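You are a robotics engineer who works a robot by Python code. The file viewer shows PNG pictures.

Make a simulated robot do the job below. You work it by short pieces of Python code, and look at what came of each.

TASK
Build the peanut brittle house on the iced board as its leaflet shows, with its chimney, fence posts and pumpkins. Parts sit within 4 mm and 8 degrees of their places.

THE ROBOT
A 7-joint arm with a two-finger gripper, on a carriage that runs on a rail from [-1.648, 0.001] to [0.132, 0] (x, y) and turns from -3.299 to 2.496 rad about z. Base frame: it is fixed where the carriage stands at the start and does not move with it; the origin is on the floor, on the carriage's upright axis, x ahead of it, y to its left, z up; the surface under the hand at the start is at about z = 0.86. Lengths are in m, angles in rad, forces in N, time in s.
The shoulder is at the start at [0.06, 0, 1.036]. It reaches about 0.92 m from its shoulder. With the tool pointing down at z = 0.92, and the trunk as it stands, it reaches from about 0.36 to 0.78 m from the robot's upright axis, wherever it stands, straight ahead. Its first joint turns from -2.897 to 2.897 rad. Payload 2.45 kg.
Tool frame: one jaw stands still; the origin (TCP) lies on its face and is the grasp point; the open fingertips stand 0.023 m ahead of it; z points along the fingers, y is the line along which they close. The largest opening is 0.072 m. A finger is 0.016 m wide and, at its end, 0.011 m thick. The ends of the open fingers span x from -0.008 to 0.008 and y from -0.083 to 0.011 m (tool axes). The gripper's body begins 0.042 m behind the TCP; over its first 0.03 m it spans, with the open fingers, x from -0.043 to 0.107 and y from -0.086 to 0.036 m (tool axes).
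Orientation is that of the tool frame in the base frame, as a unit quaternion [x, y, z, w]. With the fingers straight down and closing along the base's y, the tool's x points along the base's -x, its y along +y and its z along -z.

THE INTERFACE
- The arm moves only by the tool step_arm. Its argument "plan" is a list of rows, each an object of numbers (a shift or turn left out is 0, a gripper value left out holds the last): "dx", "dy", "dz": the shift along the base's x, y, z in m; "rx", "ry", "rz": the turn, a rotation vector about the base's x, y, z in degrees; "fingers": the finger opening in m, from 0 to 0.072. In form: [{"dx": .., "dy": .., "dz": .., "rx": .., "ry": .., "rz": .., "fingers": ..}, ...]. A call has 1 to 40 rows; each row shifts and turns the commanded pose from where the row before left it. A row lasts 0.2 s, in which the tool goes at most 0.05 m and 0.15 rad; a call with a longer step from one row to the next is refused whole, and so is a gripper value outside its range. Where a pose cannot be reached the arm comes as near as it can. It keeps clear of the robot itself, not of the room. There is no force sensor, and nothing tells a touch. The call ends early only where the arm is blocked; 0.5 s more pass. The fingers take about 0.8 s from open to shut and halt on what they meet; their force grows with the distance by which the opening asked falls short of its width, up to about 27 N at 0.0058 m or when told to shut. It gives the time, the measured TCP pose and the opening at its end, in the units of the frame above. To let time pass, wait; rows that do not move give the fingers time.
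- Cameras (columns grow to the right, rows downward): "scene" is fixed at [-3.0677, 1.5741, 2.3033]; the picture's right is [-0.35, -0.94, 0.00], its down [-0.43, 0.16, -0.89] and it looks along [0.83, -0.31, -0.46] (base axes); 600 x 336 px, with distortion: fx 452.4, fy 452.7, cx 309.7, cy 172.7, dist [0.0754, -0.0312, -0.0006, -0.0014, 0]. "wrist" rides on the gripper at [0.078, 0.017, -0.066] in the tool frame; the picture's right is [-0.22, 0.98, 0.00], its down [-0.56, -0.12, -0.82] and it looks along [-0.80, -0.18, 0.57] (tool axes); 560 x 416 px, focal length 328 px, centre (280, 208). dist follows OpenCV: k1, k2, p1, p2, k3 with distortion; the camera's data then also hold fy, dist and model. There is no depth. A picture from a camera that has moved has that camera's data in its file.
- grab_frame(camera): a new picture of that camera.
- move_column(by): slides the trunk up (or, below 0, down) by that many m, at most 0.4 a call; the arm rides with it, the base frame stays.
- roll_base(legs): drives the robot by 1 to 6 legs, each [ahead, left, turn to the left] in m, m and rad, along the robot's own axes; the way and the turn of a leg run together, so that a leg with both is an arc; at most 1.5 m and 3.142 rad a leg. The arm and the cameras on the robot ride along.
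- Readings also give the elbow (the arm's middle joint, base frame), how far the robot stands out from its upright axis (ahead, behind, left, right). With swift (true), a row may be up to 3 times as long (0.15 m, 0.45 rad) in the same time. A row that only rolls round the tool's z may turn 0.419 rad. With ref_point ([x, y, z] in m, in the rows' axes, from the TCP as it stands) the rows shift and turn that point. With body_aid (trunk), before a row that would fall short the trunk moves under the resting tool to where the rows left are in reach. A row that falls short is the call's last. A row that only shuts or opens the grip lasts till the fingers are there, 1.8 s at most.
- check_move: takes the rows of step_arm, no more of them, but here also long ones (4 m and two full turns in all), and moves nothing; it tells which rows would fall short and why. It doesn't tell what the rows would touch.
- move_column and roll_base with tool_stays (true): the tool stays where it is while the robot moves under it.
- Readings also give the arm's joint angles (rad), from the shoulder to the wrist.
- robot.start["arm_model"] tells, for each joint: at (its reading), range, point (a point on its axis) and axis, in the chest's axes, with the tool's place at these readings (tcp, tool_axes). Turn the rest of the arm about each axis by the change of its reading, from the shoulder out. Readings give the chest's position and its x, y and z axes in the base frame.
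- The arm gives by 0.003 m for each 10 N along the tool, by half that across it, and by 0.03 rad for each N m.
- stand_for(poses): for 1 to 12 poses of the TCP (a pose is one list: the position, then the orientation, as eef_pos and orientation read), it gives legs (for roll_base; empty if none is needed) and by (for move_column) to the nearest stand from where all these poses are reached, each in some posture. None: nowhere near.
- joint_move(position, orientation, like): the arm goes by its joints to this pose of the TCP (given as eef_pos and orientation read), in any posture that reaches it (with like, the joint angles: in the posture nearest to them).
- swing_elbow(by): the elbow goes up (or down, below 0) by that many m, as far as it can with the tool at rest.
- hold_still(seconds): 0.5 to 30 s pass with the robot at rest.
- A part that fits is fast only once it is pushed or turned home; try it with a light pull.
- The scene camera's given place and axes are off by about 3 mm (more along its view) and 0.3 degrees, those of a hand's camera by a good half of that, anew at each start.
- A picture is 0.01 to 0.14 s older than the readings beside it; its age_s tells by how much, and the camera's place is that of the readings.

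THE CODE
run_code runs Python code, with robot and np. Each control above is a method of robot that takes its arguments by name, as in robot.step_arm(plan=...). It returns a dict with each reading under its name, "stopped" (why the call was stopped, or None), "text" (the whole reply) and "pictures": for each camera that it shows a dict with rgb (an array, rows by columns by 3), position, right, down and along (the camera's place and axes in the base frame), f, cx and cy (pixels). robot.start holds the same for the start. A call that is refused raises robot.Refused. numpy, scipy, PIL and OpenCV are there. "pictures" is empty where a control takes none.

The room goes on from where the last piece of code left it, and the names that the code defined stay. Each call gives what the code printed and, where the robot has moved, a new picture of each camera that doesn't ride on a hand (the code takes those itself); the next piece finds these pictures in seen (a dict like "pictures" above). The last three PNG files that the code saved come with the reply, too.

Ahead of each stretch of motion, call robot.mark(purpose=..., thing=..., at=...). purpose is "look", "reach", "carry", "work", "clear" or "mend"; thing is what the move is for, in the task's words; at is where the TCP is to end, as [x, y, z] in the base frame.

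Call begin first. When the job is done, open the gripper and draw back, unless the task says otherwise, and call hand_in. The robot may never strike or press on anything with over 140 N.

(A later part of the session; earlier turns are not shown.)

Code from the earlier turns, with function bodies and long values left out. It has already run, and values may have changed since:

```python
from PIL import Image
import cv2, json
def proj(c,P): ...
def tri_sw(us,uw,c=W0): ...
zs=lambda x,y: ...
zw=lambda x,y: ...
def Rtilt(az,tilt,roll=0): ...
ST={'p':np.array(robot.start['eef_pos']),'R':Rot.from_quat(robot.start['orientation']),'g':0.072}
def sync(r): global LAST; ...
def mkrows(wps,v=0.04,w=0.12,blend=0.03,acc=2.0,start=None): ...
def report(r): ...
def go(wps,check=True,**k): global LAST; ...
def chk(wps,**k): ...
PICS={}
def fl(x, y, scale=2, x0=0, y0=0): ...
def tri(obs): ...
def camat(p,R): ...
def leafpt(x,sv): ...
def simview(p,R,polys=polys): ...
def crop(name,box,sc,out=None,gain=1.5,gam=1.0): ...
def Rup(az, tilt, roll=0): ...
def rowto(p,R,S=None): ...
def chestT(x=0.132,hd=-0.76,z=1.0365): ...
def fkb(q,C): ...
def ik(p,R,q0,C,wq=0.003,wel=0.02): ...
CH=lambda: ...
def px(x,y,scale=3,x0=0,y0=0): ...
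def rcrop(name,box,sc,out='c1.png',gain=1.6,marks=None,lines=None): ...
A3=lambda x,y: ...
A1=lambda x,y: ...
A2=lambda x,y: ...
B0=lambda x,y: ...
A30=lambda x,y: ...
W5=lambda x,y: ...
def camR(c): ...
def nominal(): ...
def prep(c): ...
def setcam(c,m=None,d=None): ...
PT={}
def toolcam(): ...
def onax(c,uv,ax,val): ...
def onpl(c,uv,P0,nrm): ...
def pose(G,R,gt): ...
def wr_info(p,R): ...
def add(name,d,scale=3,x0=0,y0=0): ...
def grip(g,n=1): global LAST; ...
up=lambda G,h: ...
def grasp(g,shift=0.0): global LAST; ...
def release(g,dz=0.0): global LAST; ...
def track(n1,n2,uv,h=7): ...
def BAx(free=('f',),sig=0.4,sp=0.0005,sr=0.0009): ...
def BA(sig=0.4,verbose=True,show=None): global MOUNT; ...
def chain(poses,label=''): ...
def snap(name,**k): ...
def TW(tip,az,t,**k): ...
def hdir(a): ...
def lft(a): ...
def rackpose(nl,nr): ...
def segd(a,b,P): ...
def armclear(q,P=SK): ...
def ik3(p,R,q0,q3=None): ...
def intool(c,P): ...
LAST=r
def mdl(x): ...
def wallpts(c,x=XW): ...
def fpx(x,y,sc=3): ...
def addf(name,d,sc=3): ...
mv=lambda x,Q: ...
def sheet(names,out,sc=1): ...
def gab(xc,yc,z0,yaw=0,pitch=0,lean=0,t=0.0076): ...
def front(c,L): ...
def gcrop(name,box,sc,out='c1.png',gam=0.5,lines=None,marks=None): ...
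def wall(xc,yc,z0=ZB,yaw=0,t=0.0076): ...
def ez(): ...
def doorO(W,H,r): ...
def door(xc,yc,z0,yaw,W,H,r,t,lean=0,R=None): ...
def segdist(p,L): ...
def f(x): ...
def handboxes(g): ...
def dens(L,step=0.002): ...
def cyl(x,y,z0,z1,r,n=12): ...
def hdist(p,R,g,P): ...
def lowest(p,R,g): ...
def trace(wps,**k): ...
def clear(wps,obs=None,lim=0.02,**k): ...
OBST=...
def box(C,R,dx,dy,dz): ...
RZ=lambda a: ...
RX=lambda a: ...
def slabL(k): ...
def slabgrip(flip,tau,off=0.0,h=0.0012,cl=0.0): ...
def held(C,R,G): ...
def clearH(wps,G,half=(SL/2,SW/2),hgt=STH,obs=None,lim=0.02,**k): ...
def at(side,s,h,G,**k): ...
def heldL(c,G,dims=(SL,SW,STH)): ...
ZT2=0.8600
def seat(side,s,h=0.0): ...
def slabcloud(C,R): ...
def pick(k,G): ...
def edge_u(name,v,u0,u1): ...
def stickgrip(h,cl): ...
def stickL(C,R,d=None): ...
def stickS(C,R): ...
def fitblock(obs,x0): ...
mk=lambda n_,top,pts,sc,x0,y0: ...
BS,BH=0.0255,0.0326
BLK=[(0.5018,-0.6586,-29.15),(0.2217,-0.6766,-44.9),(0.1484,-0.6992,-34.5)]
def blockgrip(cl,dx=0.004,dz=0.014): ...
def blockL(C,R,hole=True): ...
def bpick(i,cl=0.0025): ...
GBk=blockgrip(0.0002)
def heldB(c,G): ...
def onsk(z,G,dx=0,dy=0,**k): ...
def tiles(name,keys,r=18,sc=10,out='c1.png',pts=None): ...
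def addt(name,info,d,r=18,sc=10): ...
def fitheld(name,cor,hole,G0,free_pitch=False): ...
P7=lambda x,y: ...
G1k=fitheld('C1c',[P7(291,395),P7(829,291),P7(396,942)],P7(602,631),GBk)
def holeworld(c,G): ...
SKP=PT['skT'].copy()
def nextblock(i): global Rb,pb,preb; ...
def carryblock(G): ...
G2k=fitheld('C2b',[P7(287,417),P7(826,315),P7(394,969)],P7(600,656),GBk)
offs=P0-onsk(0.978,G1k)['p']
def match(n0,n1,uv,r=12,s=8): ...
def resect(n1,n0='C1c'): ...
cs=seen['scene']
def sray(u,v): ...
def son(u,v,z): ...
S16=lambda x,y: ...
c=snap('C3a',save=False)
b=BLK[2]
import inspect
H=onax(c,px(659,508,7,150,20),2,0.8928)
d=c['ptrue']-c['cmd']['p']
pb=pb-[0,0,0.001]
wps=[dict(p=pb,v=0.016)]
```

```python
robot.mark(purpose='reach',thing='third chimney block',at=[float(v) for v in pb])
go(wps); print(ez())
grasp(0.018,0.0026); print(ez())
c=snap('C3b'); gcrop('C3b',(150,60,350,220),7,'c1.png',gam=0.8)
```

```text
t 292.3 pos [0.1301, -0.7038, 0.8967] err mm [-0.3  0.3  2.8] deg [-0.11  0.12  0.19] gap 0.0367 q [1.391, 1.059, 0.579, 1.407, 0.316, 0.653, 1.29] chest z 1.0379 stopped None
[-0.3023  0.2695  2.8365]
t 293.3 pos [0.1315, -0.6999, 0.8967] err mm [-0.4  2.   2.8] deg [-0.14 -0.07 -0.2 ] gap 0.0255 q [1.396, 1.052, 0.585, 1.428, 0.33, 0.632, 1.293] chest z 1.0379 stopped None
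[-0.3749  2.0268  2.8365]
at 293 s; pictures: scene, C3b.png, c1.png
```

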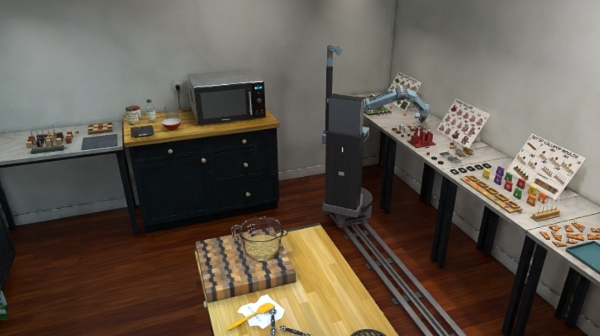

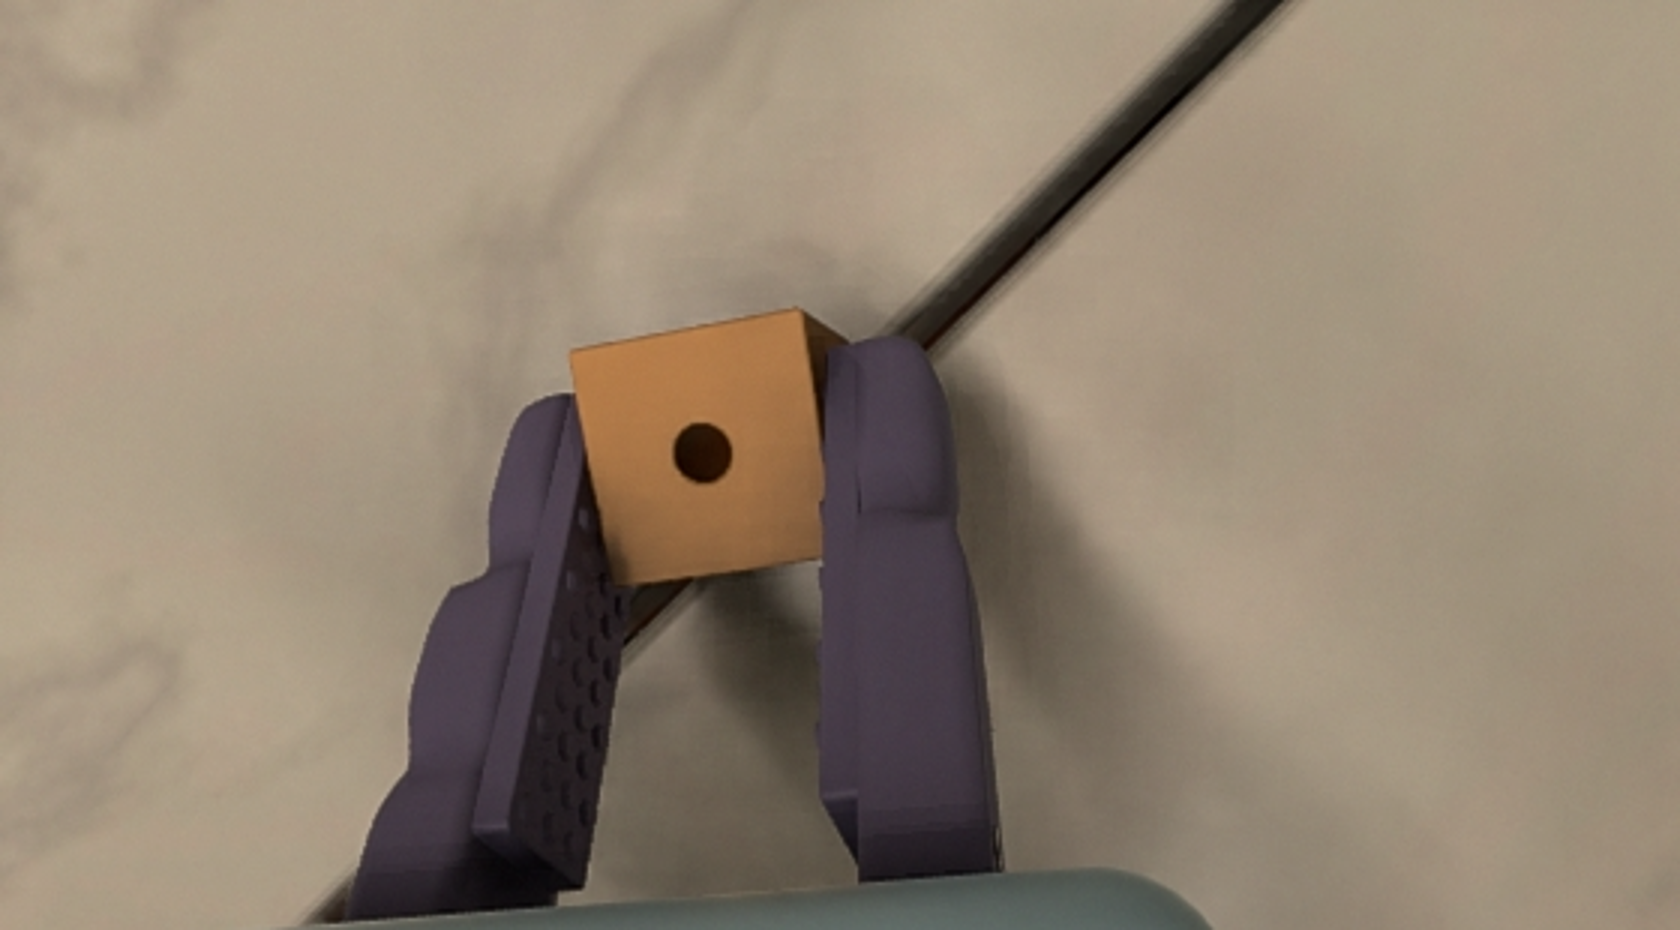

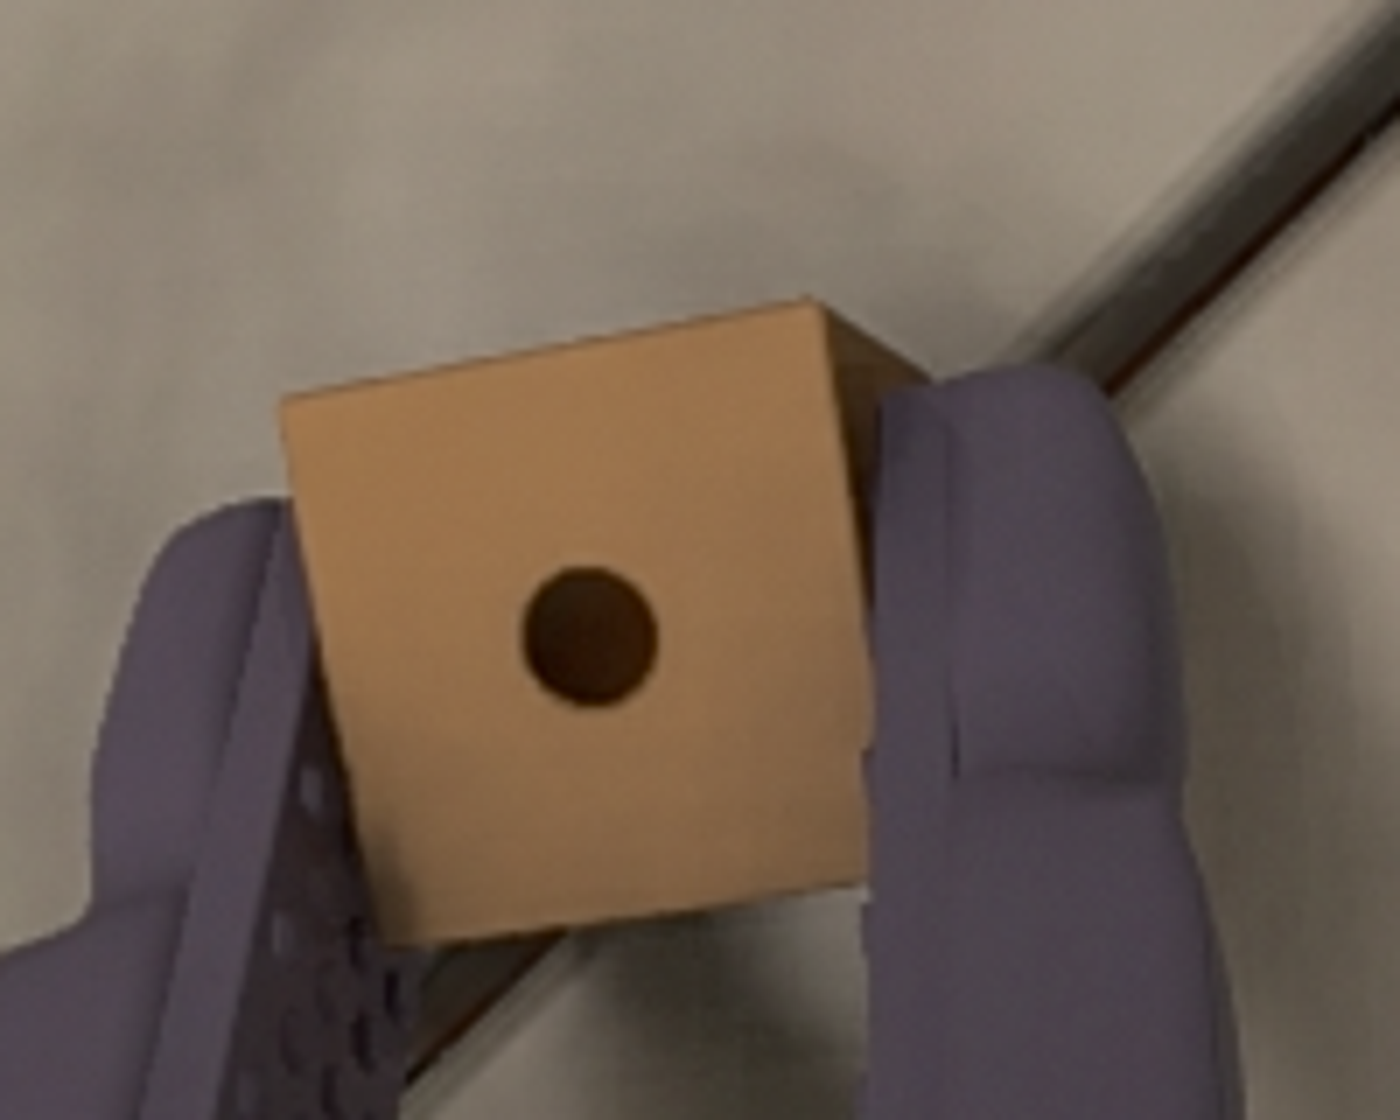

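```python
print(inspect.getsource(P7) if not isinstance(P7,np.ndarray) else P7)
G3k=fitheld('C3b',[P7(280,400),P7(818,299),P7(384,947)],P7(590,637),GBk)
print(G3k[0],G2k[0],G1k[0],GBk[0])
print(c['ptrue'],c['cmd']['p'])
wps=carryblock(G3k)
for w in wps[1:]: w['p']=w['p']+offs
b3=OBST.pop('block3')
clear(wps,v=0.035); chk(wps,v=0.035)
clearH(wps,G3k,half=(BS/2,BS/2),hgt=BH,v=0.035)
print([w['p'] for w in wps])
```

```text
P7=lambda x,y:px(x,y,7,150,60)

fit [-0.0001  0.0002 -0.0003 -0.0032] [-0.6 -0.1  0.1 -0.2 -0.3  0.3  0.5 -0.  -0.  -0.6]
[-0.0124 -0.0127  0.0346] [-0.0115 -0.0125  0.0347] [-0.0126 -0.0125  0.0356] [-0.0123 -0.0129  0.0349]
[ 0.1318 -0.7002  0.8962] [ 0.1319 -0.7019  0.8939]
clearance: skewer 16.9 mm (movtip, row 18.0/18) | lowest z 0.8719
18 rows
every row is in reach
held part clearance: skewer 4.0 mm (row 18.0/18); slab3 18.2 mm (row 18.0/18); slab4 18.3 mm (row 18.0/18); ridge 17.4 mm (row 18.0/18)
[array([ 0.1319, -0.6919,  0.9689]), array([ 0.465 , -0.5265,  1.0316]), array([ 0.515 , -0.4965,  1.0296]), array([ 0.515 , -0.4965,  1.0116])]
at 293 s; pictures: scene
```

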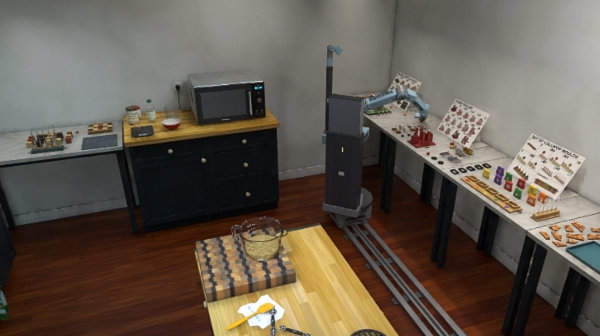

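```python
robot.mark(purpose='carry',thing='third chimney block',at=[0.515,-0.4965,0.977])
go(wps,v=0.035)
c=snap('C3c'); resect('C3c')
gcrop('C3c',(150,60,350,220),7,'c1.png',gam=0.8)
print(holeworld(c,G3k)[0]-SKP)
```

```text
t 297.3 pos [0.5142, -0.4962, 1.0137] err mm [-0.8  0.3  2.1] deg [ 0.04 -0.39 -0.11] gap 0.0255 q [0.922, 0.721, 0.789, 1.824, 0.396, 0.494, 1.454] chest z 1.038 stopped None
12 points, rms px 0.16 [ 0.5138 -0.4958  1.0134] [ 0.515  -0.4965  1.0116]
[-0.0004  0.0003  0.0061]
at 297 s; pictures: scene, C3c.png, c1.png
```

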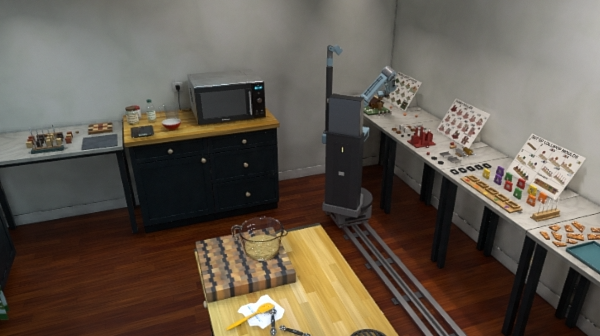

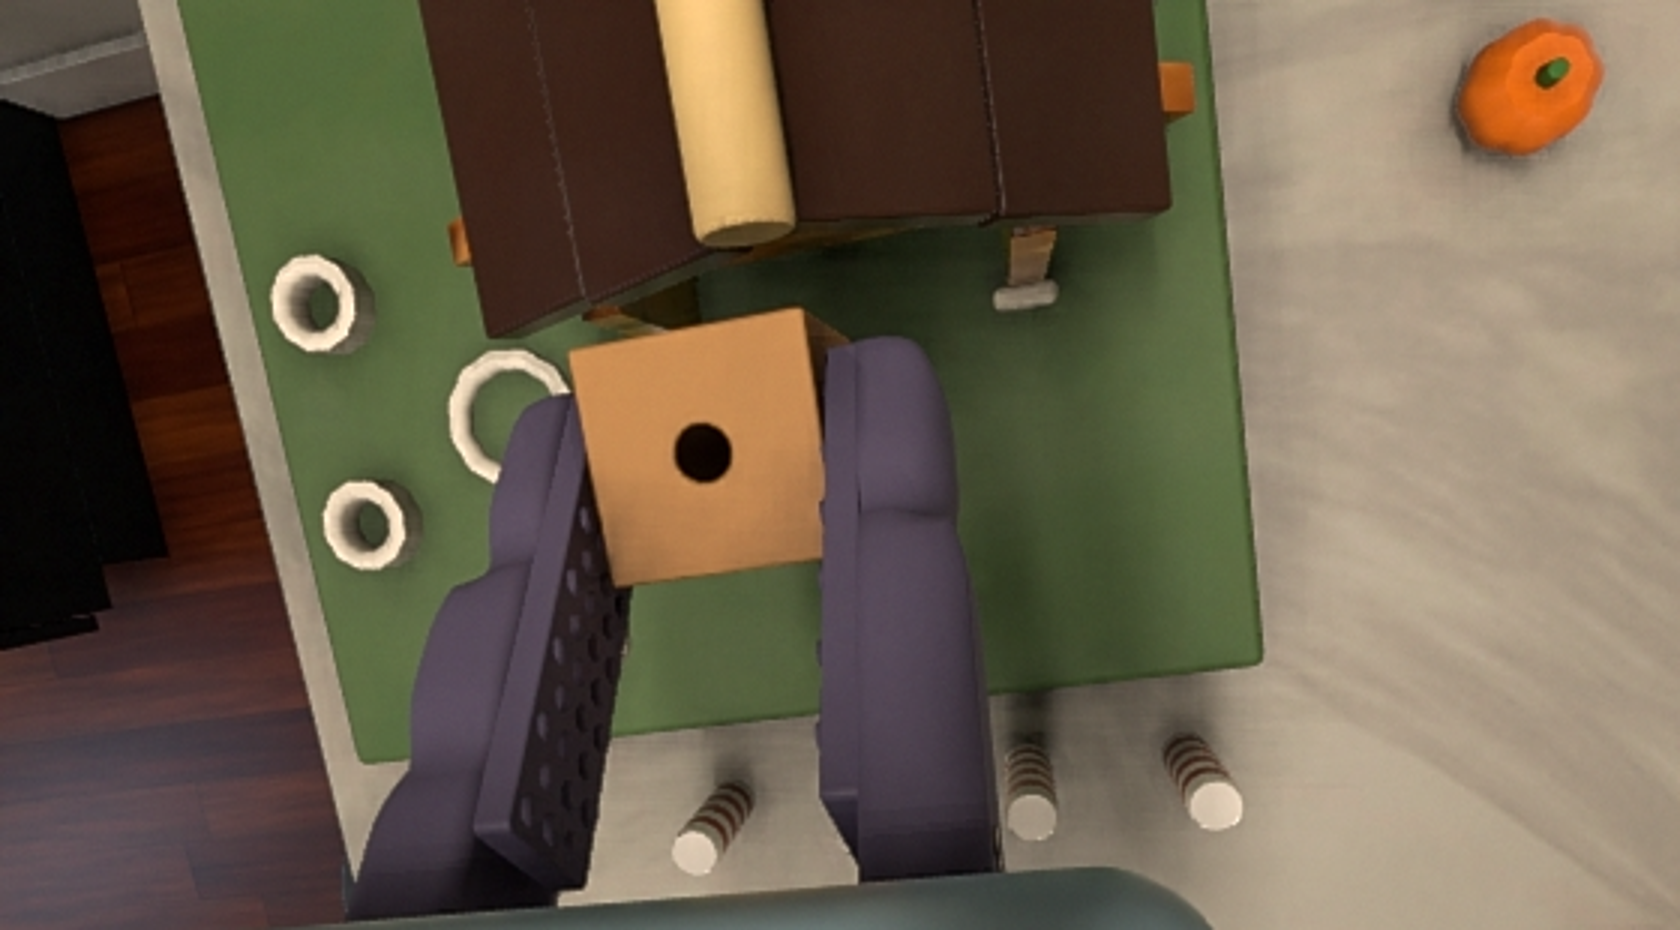

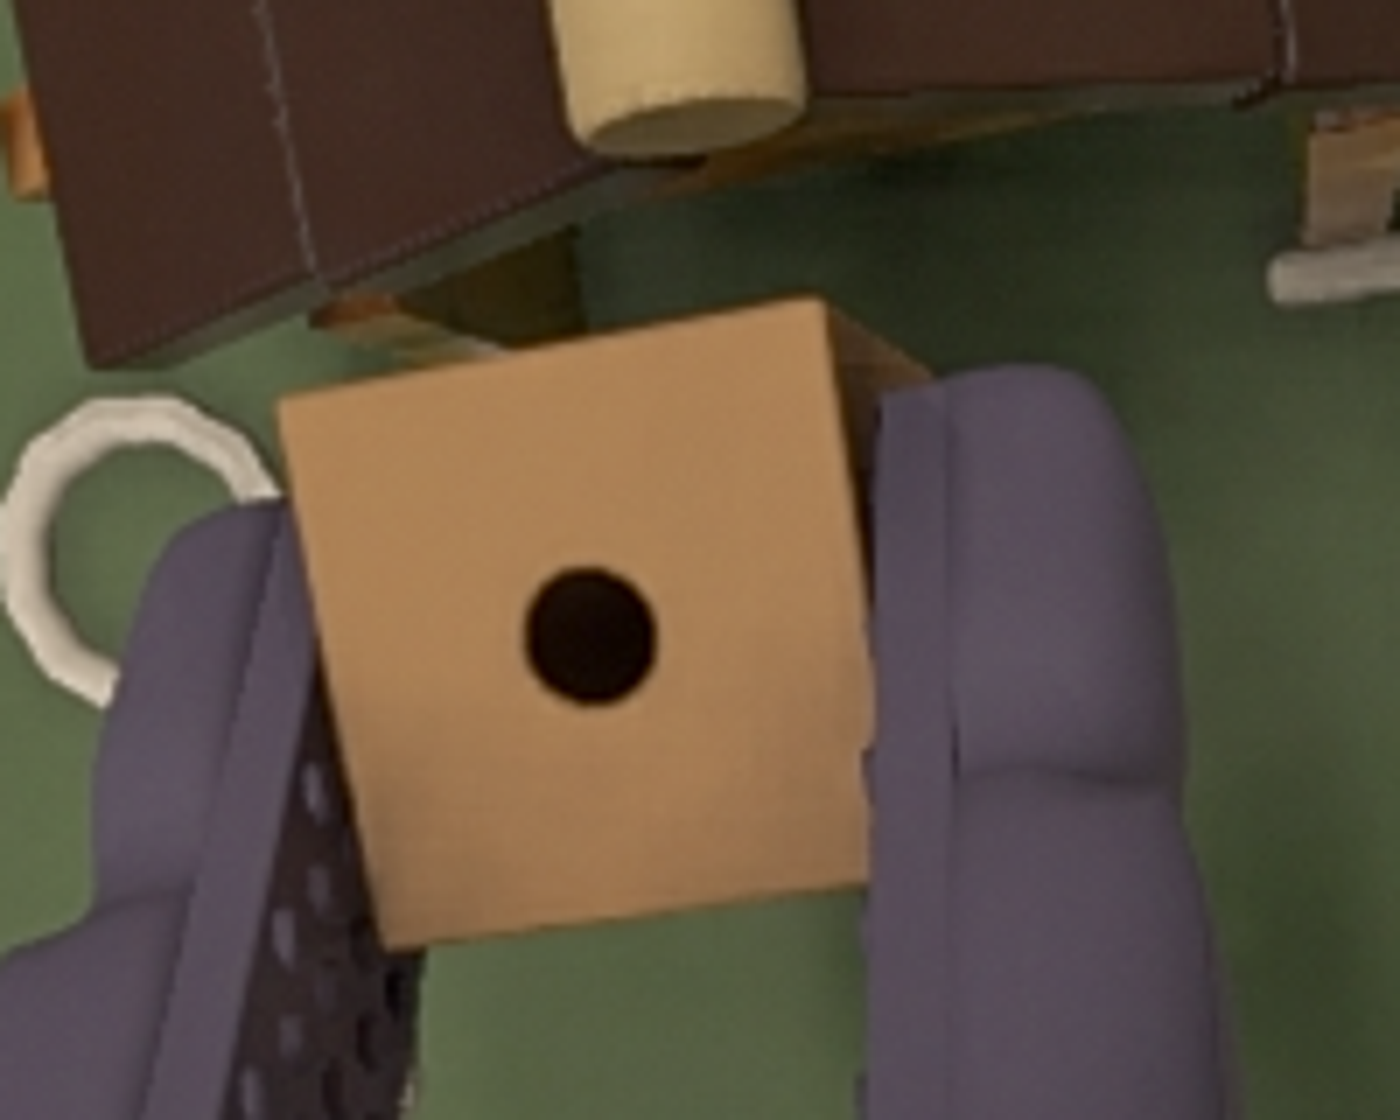

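```python
e=holeworld(c,G3k)[0]-SKP
cor=np.array([0.0002-e[0],-0.0001-e[1],0]);print(cor)
p0=ST['p'].copy()
go([dict(p=p0+cor+[0,0,-0.002],v=0.003),dict(p=p0+cor+[0,0,-0.013],v=0.005)]);print(ez())
c=snap('C3d'); resect('C3d')
gcrop('C3d',(150,60,350,220),7,'c1.png',gam=0.8)
print(holeworld(c,G3k)[0]-SKP)
```

```text
[ 0.0006 -0.0004  0.    ]
t 298.4 pos [0.5154, -0.4959, 0.9998] err mm [-0.2  1.   1.2] deg [-0.11 -0.28 -0.04] gap 0.0255 q [0.918, 0.749, 0.787, 1.829, 0.405, 0.463, 1.442] chest z 1.038 stopped None
[-0.2476  0.9505  1.1993]
3 points, rms px 0.1 [ 0.5147 -0.4966  1.0002] [ 0.5156 -0.4969  0.9986]
[ 0.0005 -0.0004 -0.0071]
at 298 s; pictures: scene, C3d.png, c1.png
```

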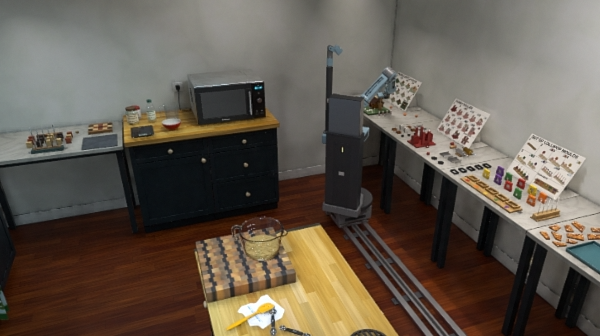

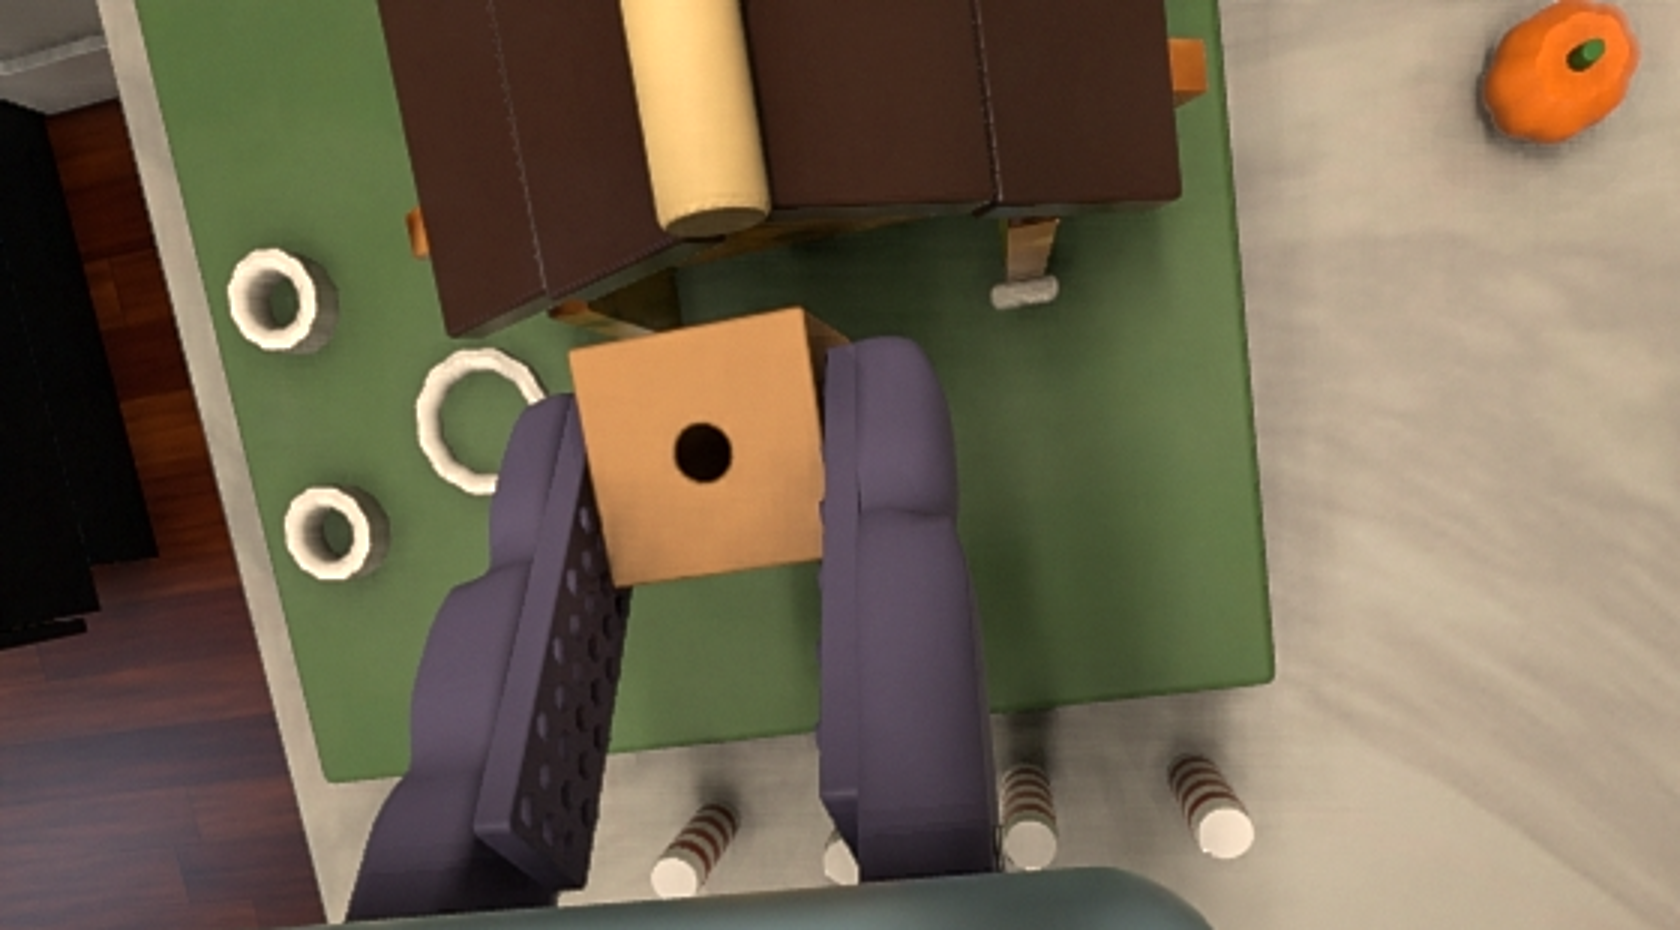

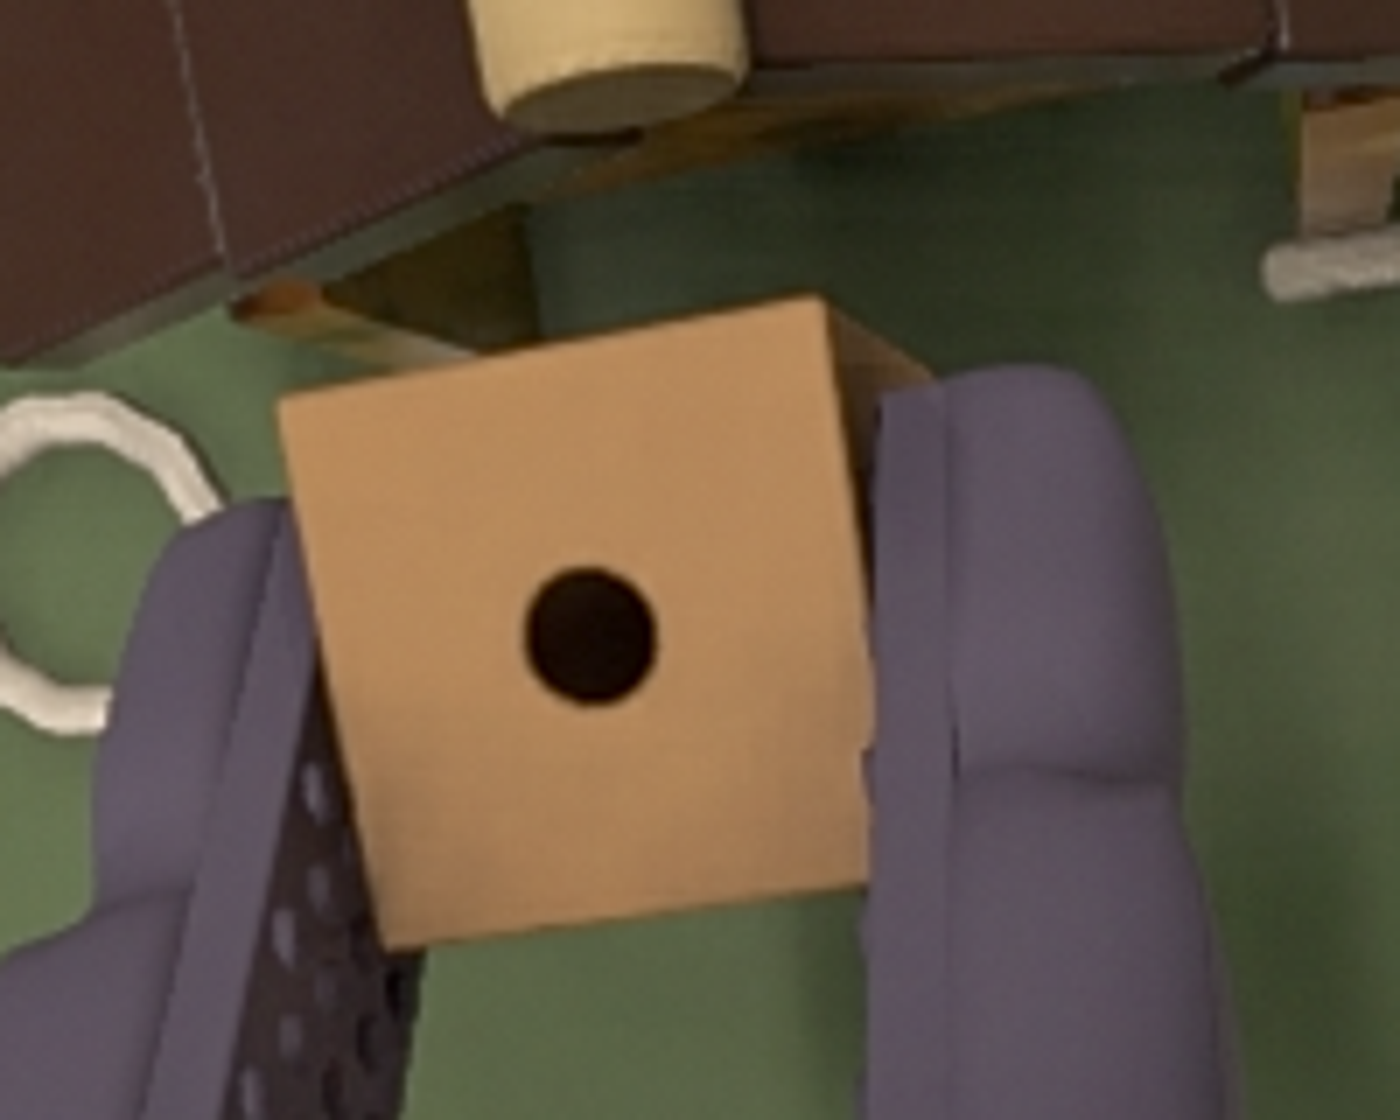

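```python
p0=ST['p'].copy();p0[0]-=0.0002;p0[1]+=0.0002
go([dict(p=np.r_[p0[:2],0.980],v=0.009),dict(p=np.r_[p0[:2],0.9757],v=0.004)]);print(ez())
c=snap('C3e')
gcrop('C3e',(150,60,350,220),7,'c1.png',gam=0.8)
```

```text
t 299.4 pos [0.5145, -0.4959, 0.982] err mm [-0.9  0.8  6.3] deg [ 0.   -0.43 -0.  ] gap 0.0255 q [0.922, 0.789, 0.792, 1.841, 0.422, 0.415, 1.421] chest z 1.0385 stopped None
[-0.9476  0.7505  6.3   ]
at 299 s; pictures: scene, C3e.png, c1.png
```

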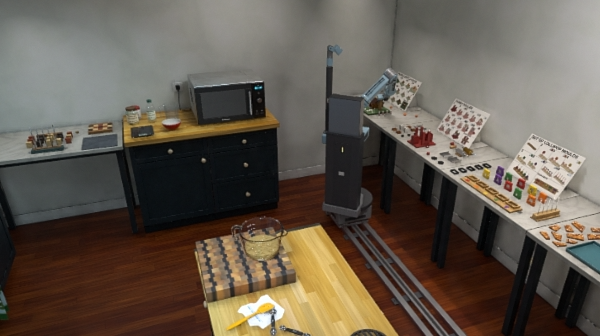

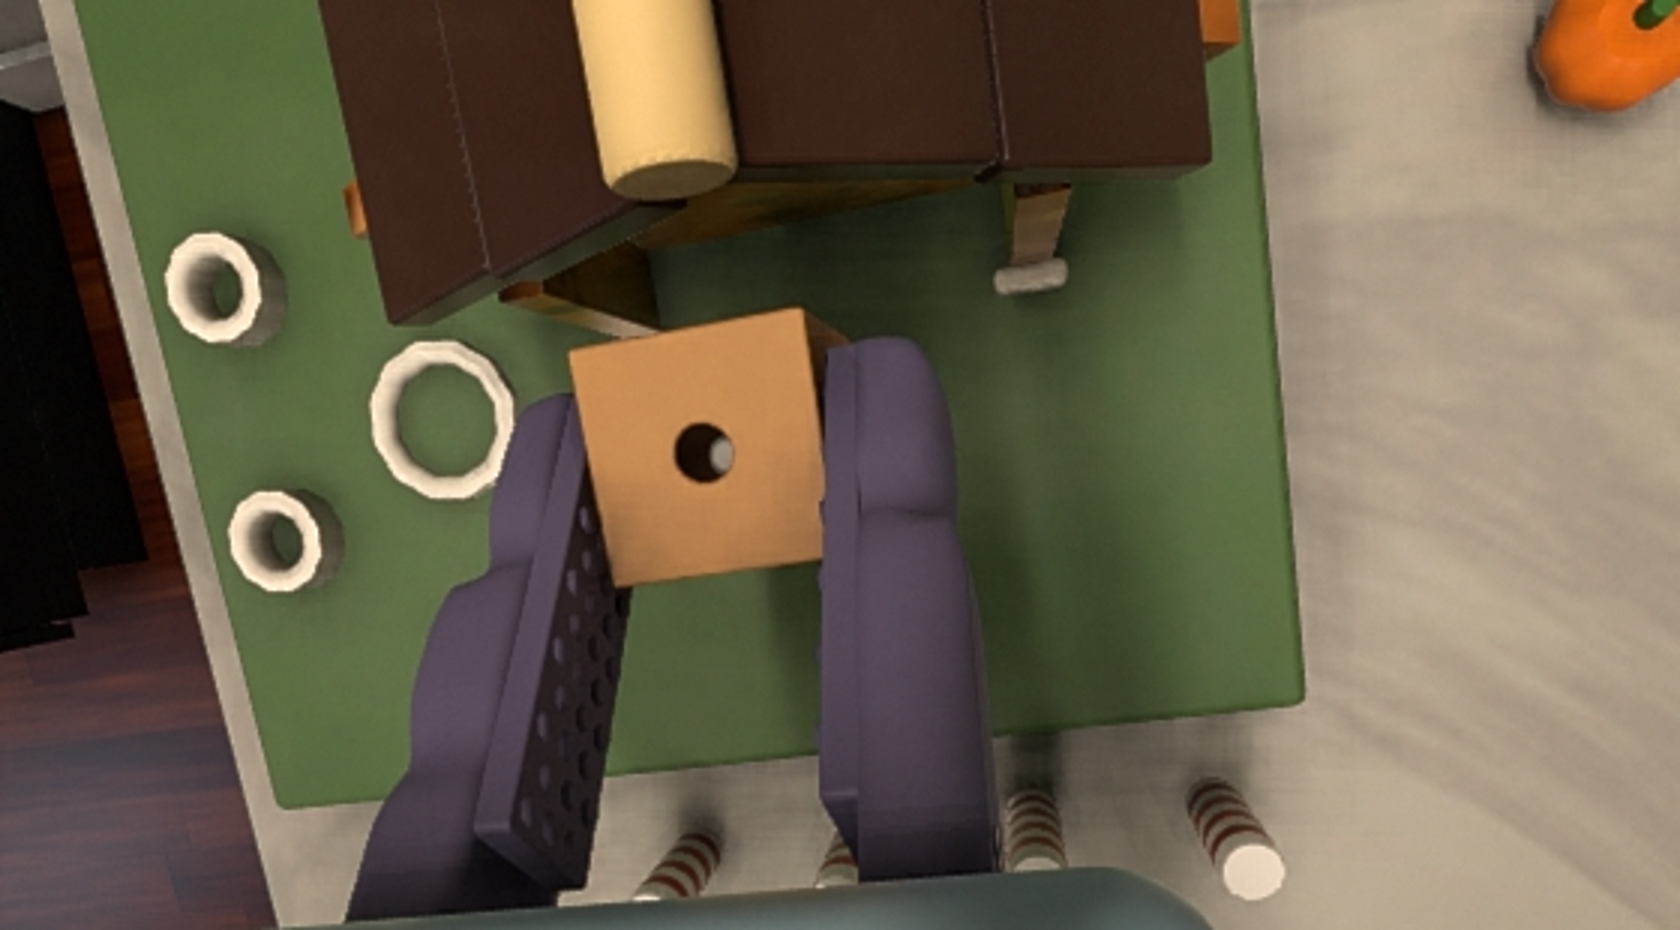

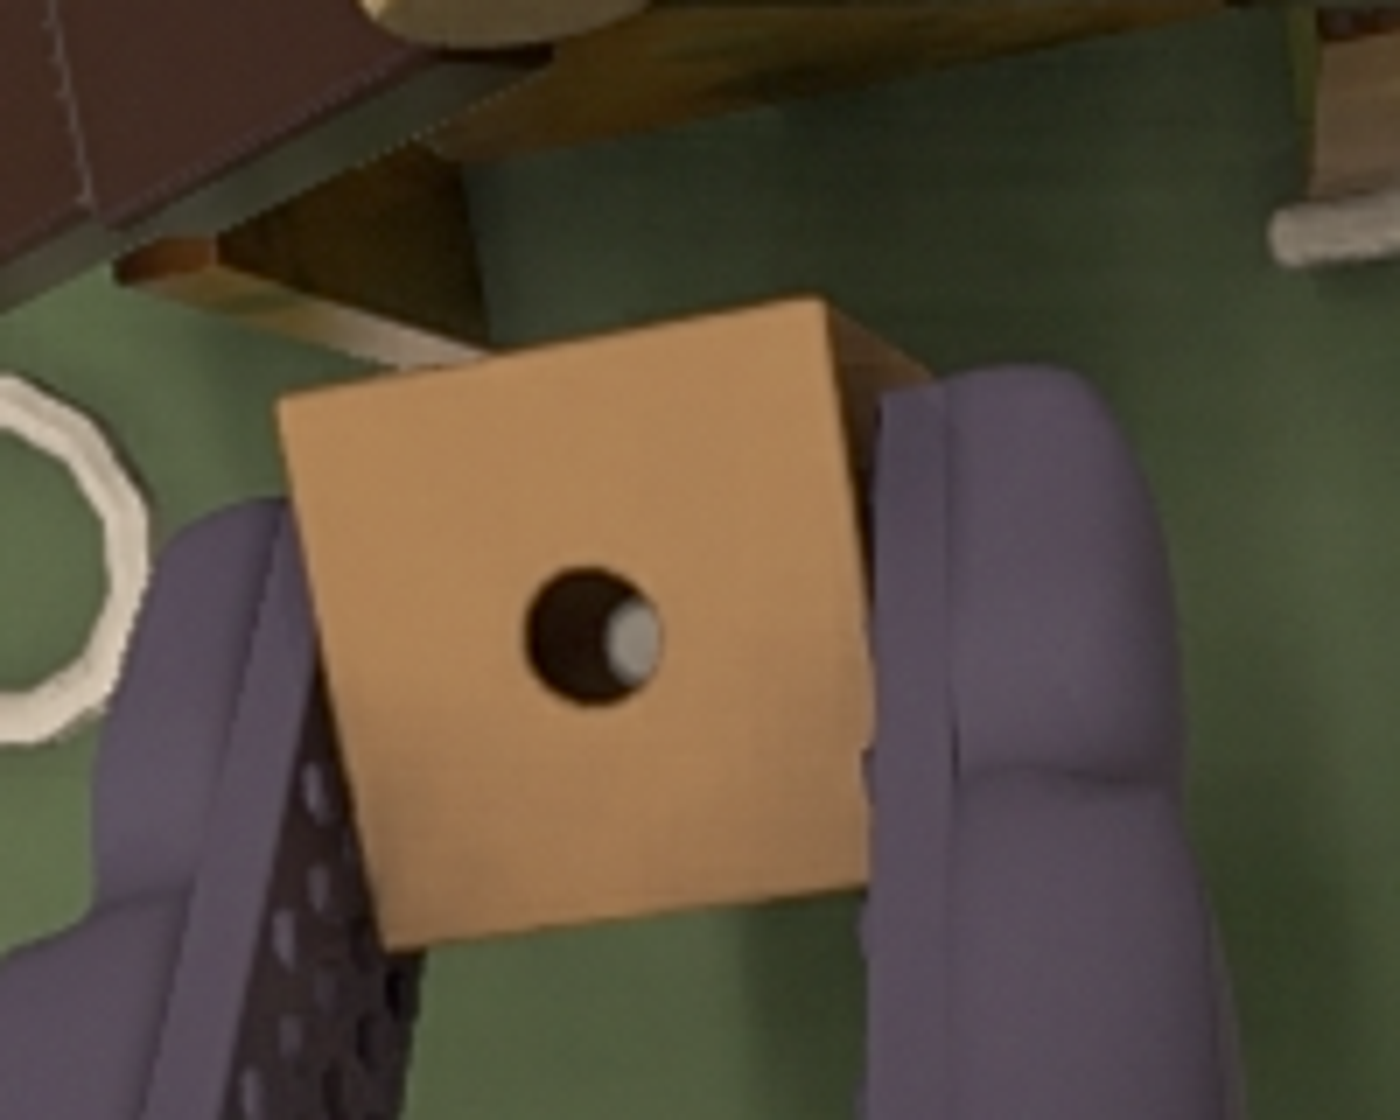

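```python
LC=np.array([0.646,-0.75,0.99])
out=[]
for n,cc in PICS.items():
    try:
        d=LC-np.array(cc['position']);z=d@np.array(cc['along']);uv=proj(cc,LC)
        if z>0 and 0<uv[0]<560 and 0<uv[1]<330: out.append((round(z,2),n,uv.round()))
    except Exception as e: pass
print(sorted(out,key=lambda t:t[0]))
for k in ('stemA','stemB','stemC'):
    P=PT[k];out=[]
    for n,cc in PICS.items():
        d=P-np.array(cc['position']);z=d@np.array(cc['along']);uv=proj(cc,P)
        if z>0 and 10<uv[0]<550 and 10<uv[1]<290: out.append((round(np.linalg.norm(d),2),n,round(np.degrees(np.arcsin(-d[2]/np.linalg.norm(d))))))
    print(k,P,sorted(out)[:40])
```

```text
[(np.float64(0.34), 'G1e', array([395., 268.])), (np.float64(0.35), 'G1d', array([389., 227.])), (np.float64(0.36), 'G1c', array([385., 209.])), (np.float64(0.36), 'G2d', array([293., 276.])), (np.float64(0.37), 'a2', array([252., 140.])), (np.float64(0.37), 'G2c', array([286., 223.])), (np.float64(0.39), 'a3', array([143., 284.])), (np.float64(0.39), 'a4', array([143., 287.])), (np.float64(0.39), 'Dh', array([342., 330.])), (np.float64(0.4), 'Dg', array([340., 320.])), (np.float64(0.4), 'Di', array([340., 329.])), (np.float64(0.51), 'G1b', array([228., 292.])), (np.float64(0.51), 'G1b2', array([228., 293.])), (np.float64(0.52), 'De', array([264., 315.])), (np.float64(0.53), 'G2b', array([210., 293.])), (np.float64(0.54), 'G1a', array([230., 263.])), (np.float64(0.56), 'G2a', array([213., 265.])), (np.float64(0.67), 'a1', array([168., 269.])), (np.float64(0.77), 'w0', array([195., 291.]))]
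stemA [ 0.5782 -0.6323  0.8804] [(np.float64(0.16), 'C1b', 48), (np.float64(0.2), 'w2l', 38), (np.float64(0.2), 'w2m', 38), (np.float64(0.2), 'w2n', 37), (np.float64(0.21), 'w2k', 42), (np.float64(0.25), 'Ke', 45), (np.float64(0.25), 'Kf', 45), (np.float64(0.26), 'C1d', 59), (np.float64(0.26), 'C2d', 60), (np.float64(0.26), 'C3d', 59), (np.float64(0.26), 'Kd', 46), (np.float64(0.27), 'C1c', 61), (np.float64(0.27), 'C2c', 61), (np.float64(0.27), 'C3c', 61), (np.float64(0.27), 'G1e', 22), (np.float64(0.28), 'Kg', 50), (np.float64(0.29), 'G1d', 30), (np.float64(0.3), 'G1c', 33), (np.float64(0.3), 'G2d', 20), (np.float64(0.3), 'bd1', 61), (np.float64(0.32), 'G2c', 30), (np.float64(0.33), 'Dg', 14), (np.float64(0.33), 'Dh', 12), (np.float64(0.33), 'Di', 12), (np.float64(0.33), 'now0', 40), (np.float64(0.33), 'w2o', 40), (np.float64(0.38), 'a3', 45), (np.float64(0.38), 'a4', 45), (np.float64(0.42), 'Sg', 12), (np.float64(0.44), 'w2h', 24), (np.float64(0.47), 'Df', 6), (np.float64(0.47), 'G1b', 10), (np.float64(0.47), 'G1b2', 10), (np.float64(0.48), 'De', 11), (np.float64(0.5), 'G1a', 15), (np.float64(0.5), 'G2b', 10), (np.float64(0.52), 'G2a', 14), (np.float64(0.67), 'a1', 36), (np.float64(0.77), 'w0', 31)]
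stemB [ 0.3573 -0.6529  0.8807] [(np.float64(0.11), 'Kb', 38), (np.float64(0.12), 'Kc', 42), (np.float64(0.14), 'Ka', 50), (np.float64(0.2), 'Sm', 20), (np.float64(0.2), 'Sp', 20), (np.float64(0.2), 'Sq', 24), (np.float64(0.22), 'Sl', 28), (np.float64(0.22), 'So', 28), (np.float64(0.29), 'Sh', 11), (np.float64(0.3), 'Sg', 18), (np.float64(0.37), 'G1e', 15), (np.float64(0.39), 'G1d', 21), (np.float64(0.39), 'w2k', 21), (np.float64(0.4), 'G1c', 24), (np.float64(0.42), 'Kd', 26), (np.float64(0.42), 'Ke', 25), (np.float64(0.42), 'Kf', 25), (np.float64(0.43), 'Kg', 29), (np.float64(0.45), 'Dg', 10), (np.float64(0.45), 'Dh', 9), (np.float64(0.45), 'Di', 9), (np.float64(0.51), 'now0', 25), (np.float64(0.51), 'w2o', 25), (np.float64(0.54), 'a1', 46), (np.float64(0.6), 'w2h', 17), (np.float64(0.61), 'w0', 40), (np.float64(0.63), 'G1b', 7), (np.float64(0.63), 'G1b2', 7), (np.float64(0.64), 'Df', 5), (np.float64(0.65), 'De', 8), (np.float64(0.66), 'G1a', 11), (np.float64(0.68), 'G2a', 11)]
stemC [ 0.278  -0.7279  0.8798] [(np.float64(0.28), 'Su', 25), (np.float64(0.48), 'G1e', 12), (np.float64(0.49), 'G1d', 17), (np.float64(0.5), 'G1c', 19), (np.float64(0.52), 'Kd', 21), (np.float64(0.52), 'Ke', 20), (np.float64(0.52), 'Kf', 20), (np.float64(0.53), 'Kg', 24), (np.float64(0.55), 'a1', 46), (np.float64(0.56), 'Dg', 8), (np.float64(0.56), 'Dh', 7), (np.float64(0.56), 'Di', 7), (np.float64(0.6), 'now0', 21), (np.float64(0.6), 'w0', 40), (np.float64(0.6), 'w2o', 21), (np.float64(0.74), 'G1b', 6), (np.float64(0.74), 'G1b2', 6), (np.float64(0.75), 'Df', 4), (np.float64(0.76), 'De', 7), (np.float64(0.76), 'G1a', 10), (np.float64(0.77), 'G2b', 6), (np.float64(0.79), 'G2a', 9)]
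at 299 s; pictures: none, as the robot has not moved
```

```python
def sub(n,P,r,sc,gam=0.7):
    uv=proj(PICS[n],np.array(P));x,y=int(round(uv[0])),int(round(uv[1]))
    return gcrop(n,(x-r,y-r,x+r,y+r),sc,None,gam)
gcrop('a2',(40,0,500,300),4,'c1.png',gam=0.7)
A=[sub(n,PT[k]-[0,0,0.01],r,500/(2*r)) for n,k,r in (('Kb','stemB',60),('Sm','stemB',35),('Sh','stemB',25),('C1b','stemA',42),('w2l','stemA',35),('Su','stemC',25))]
A=[np.array(Image.fromarray(a).resize((500,500))) for a in A]
Image.fromarray(np.vstack([np.hstack(A[:3]),np.hstack(A[3:])])).save('c2.png')
```

```text
at 299 s; pictures: c1.png, c2.png
```

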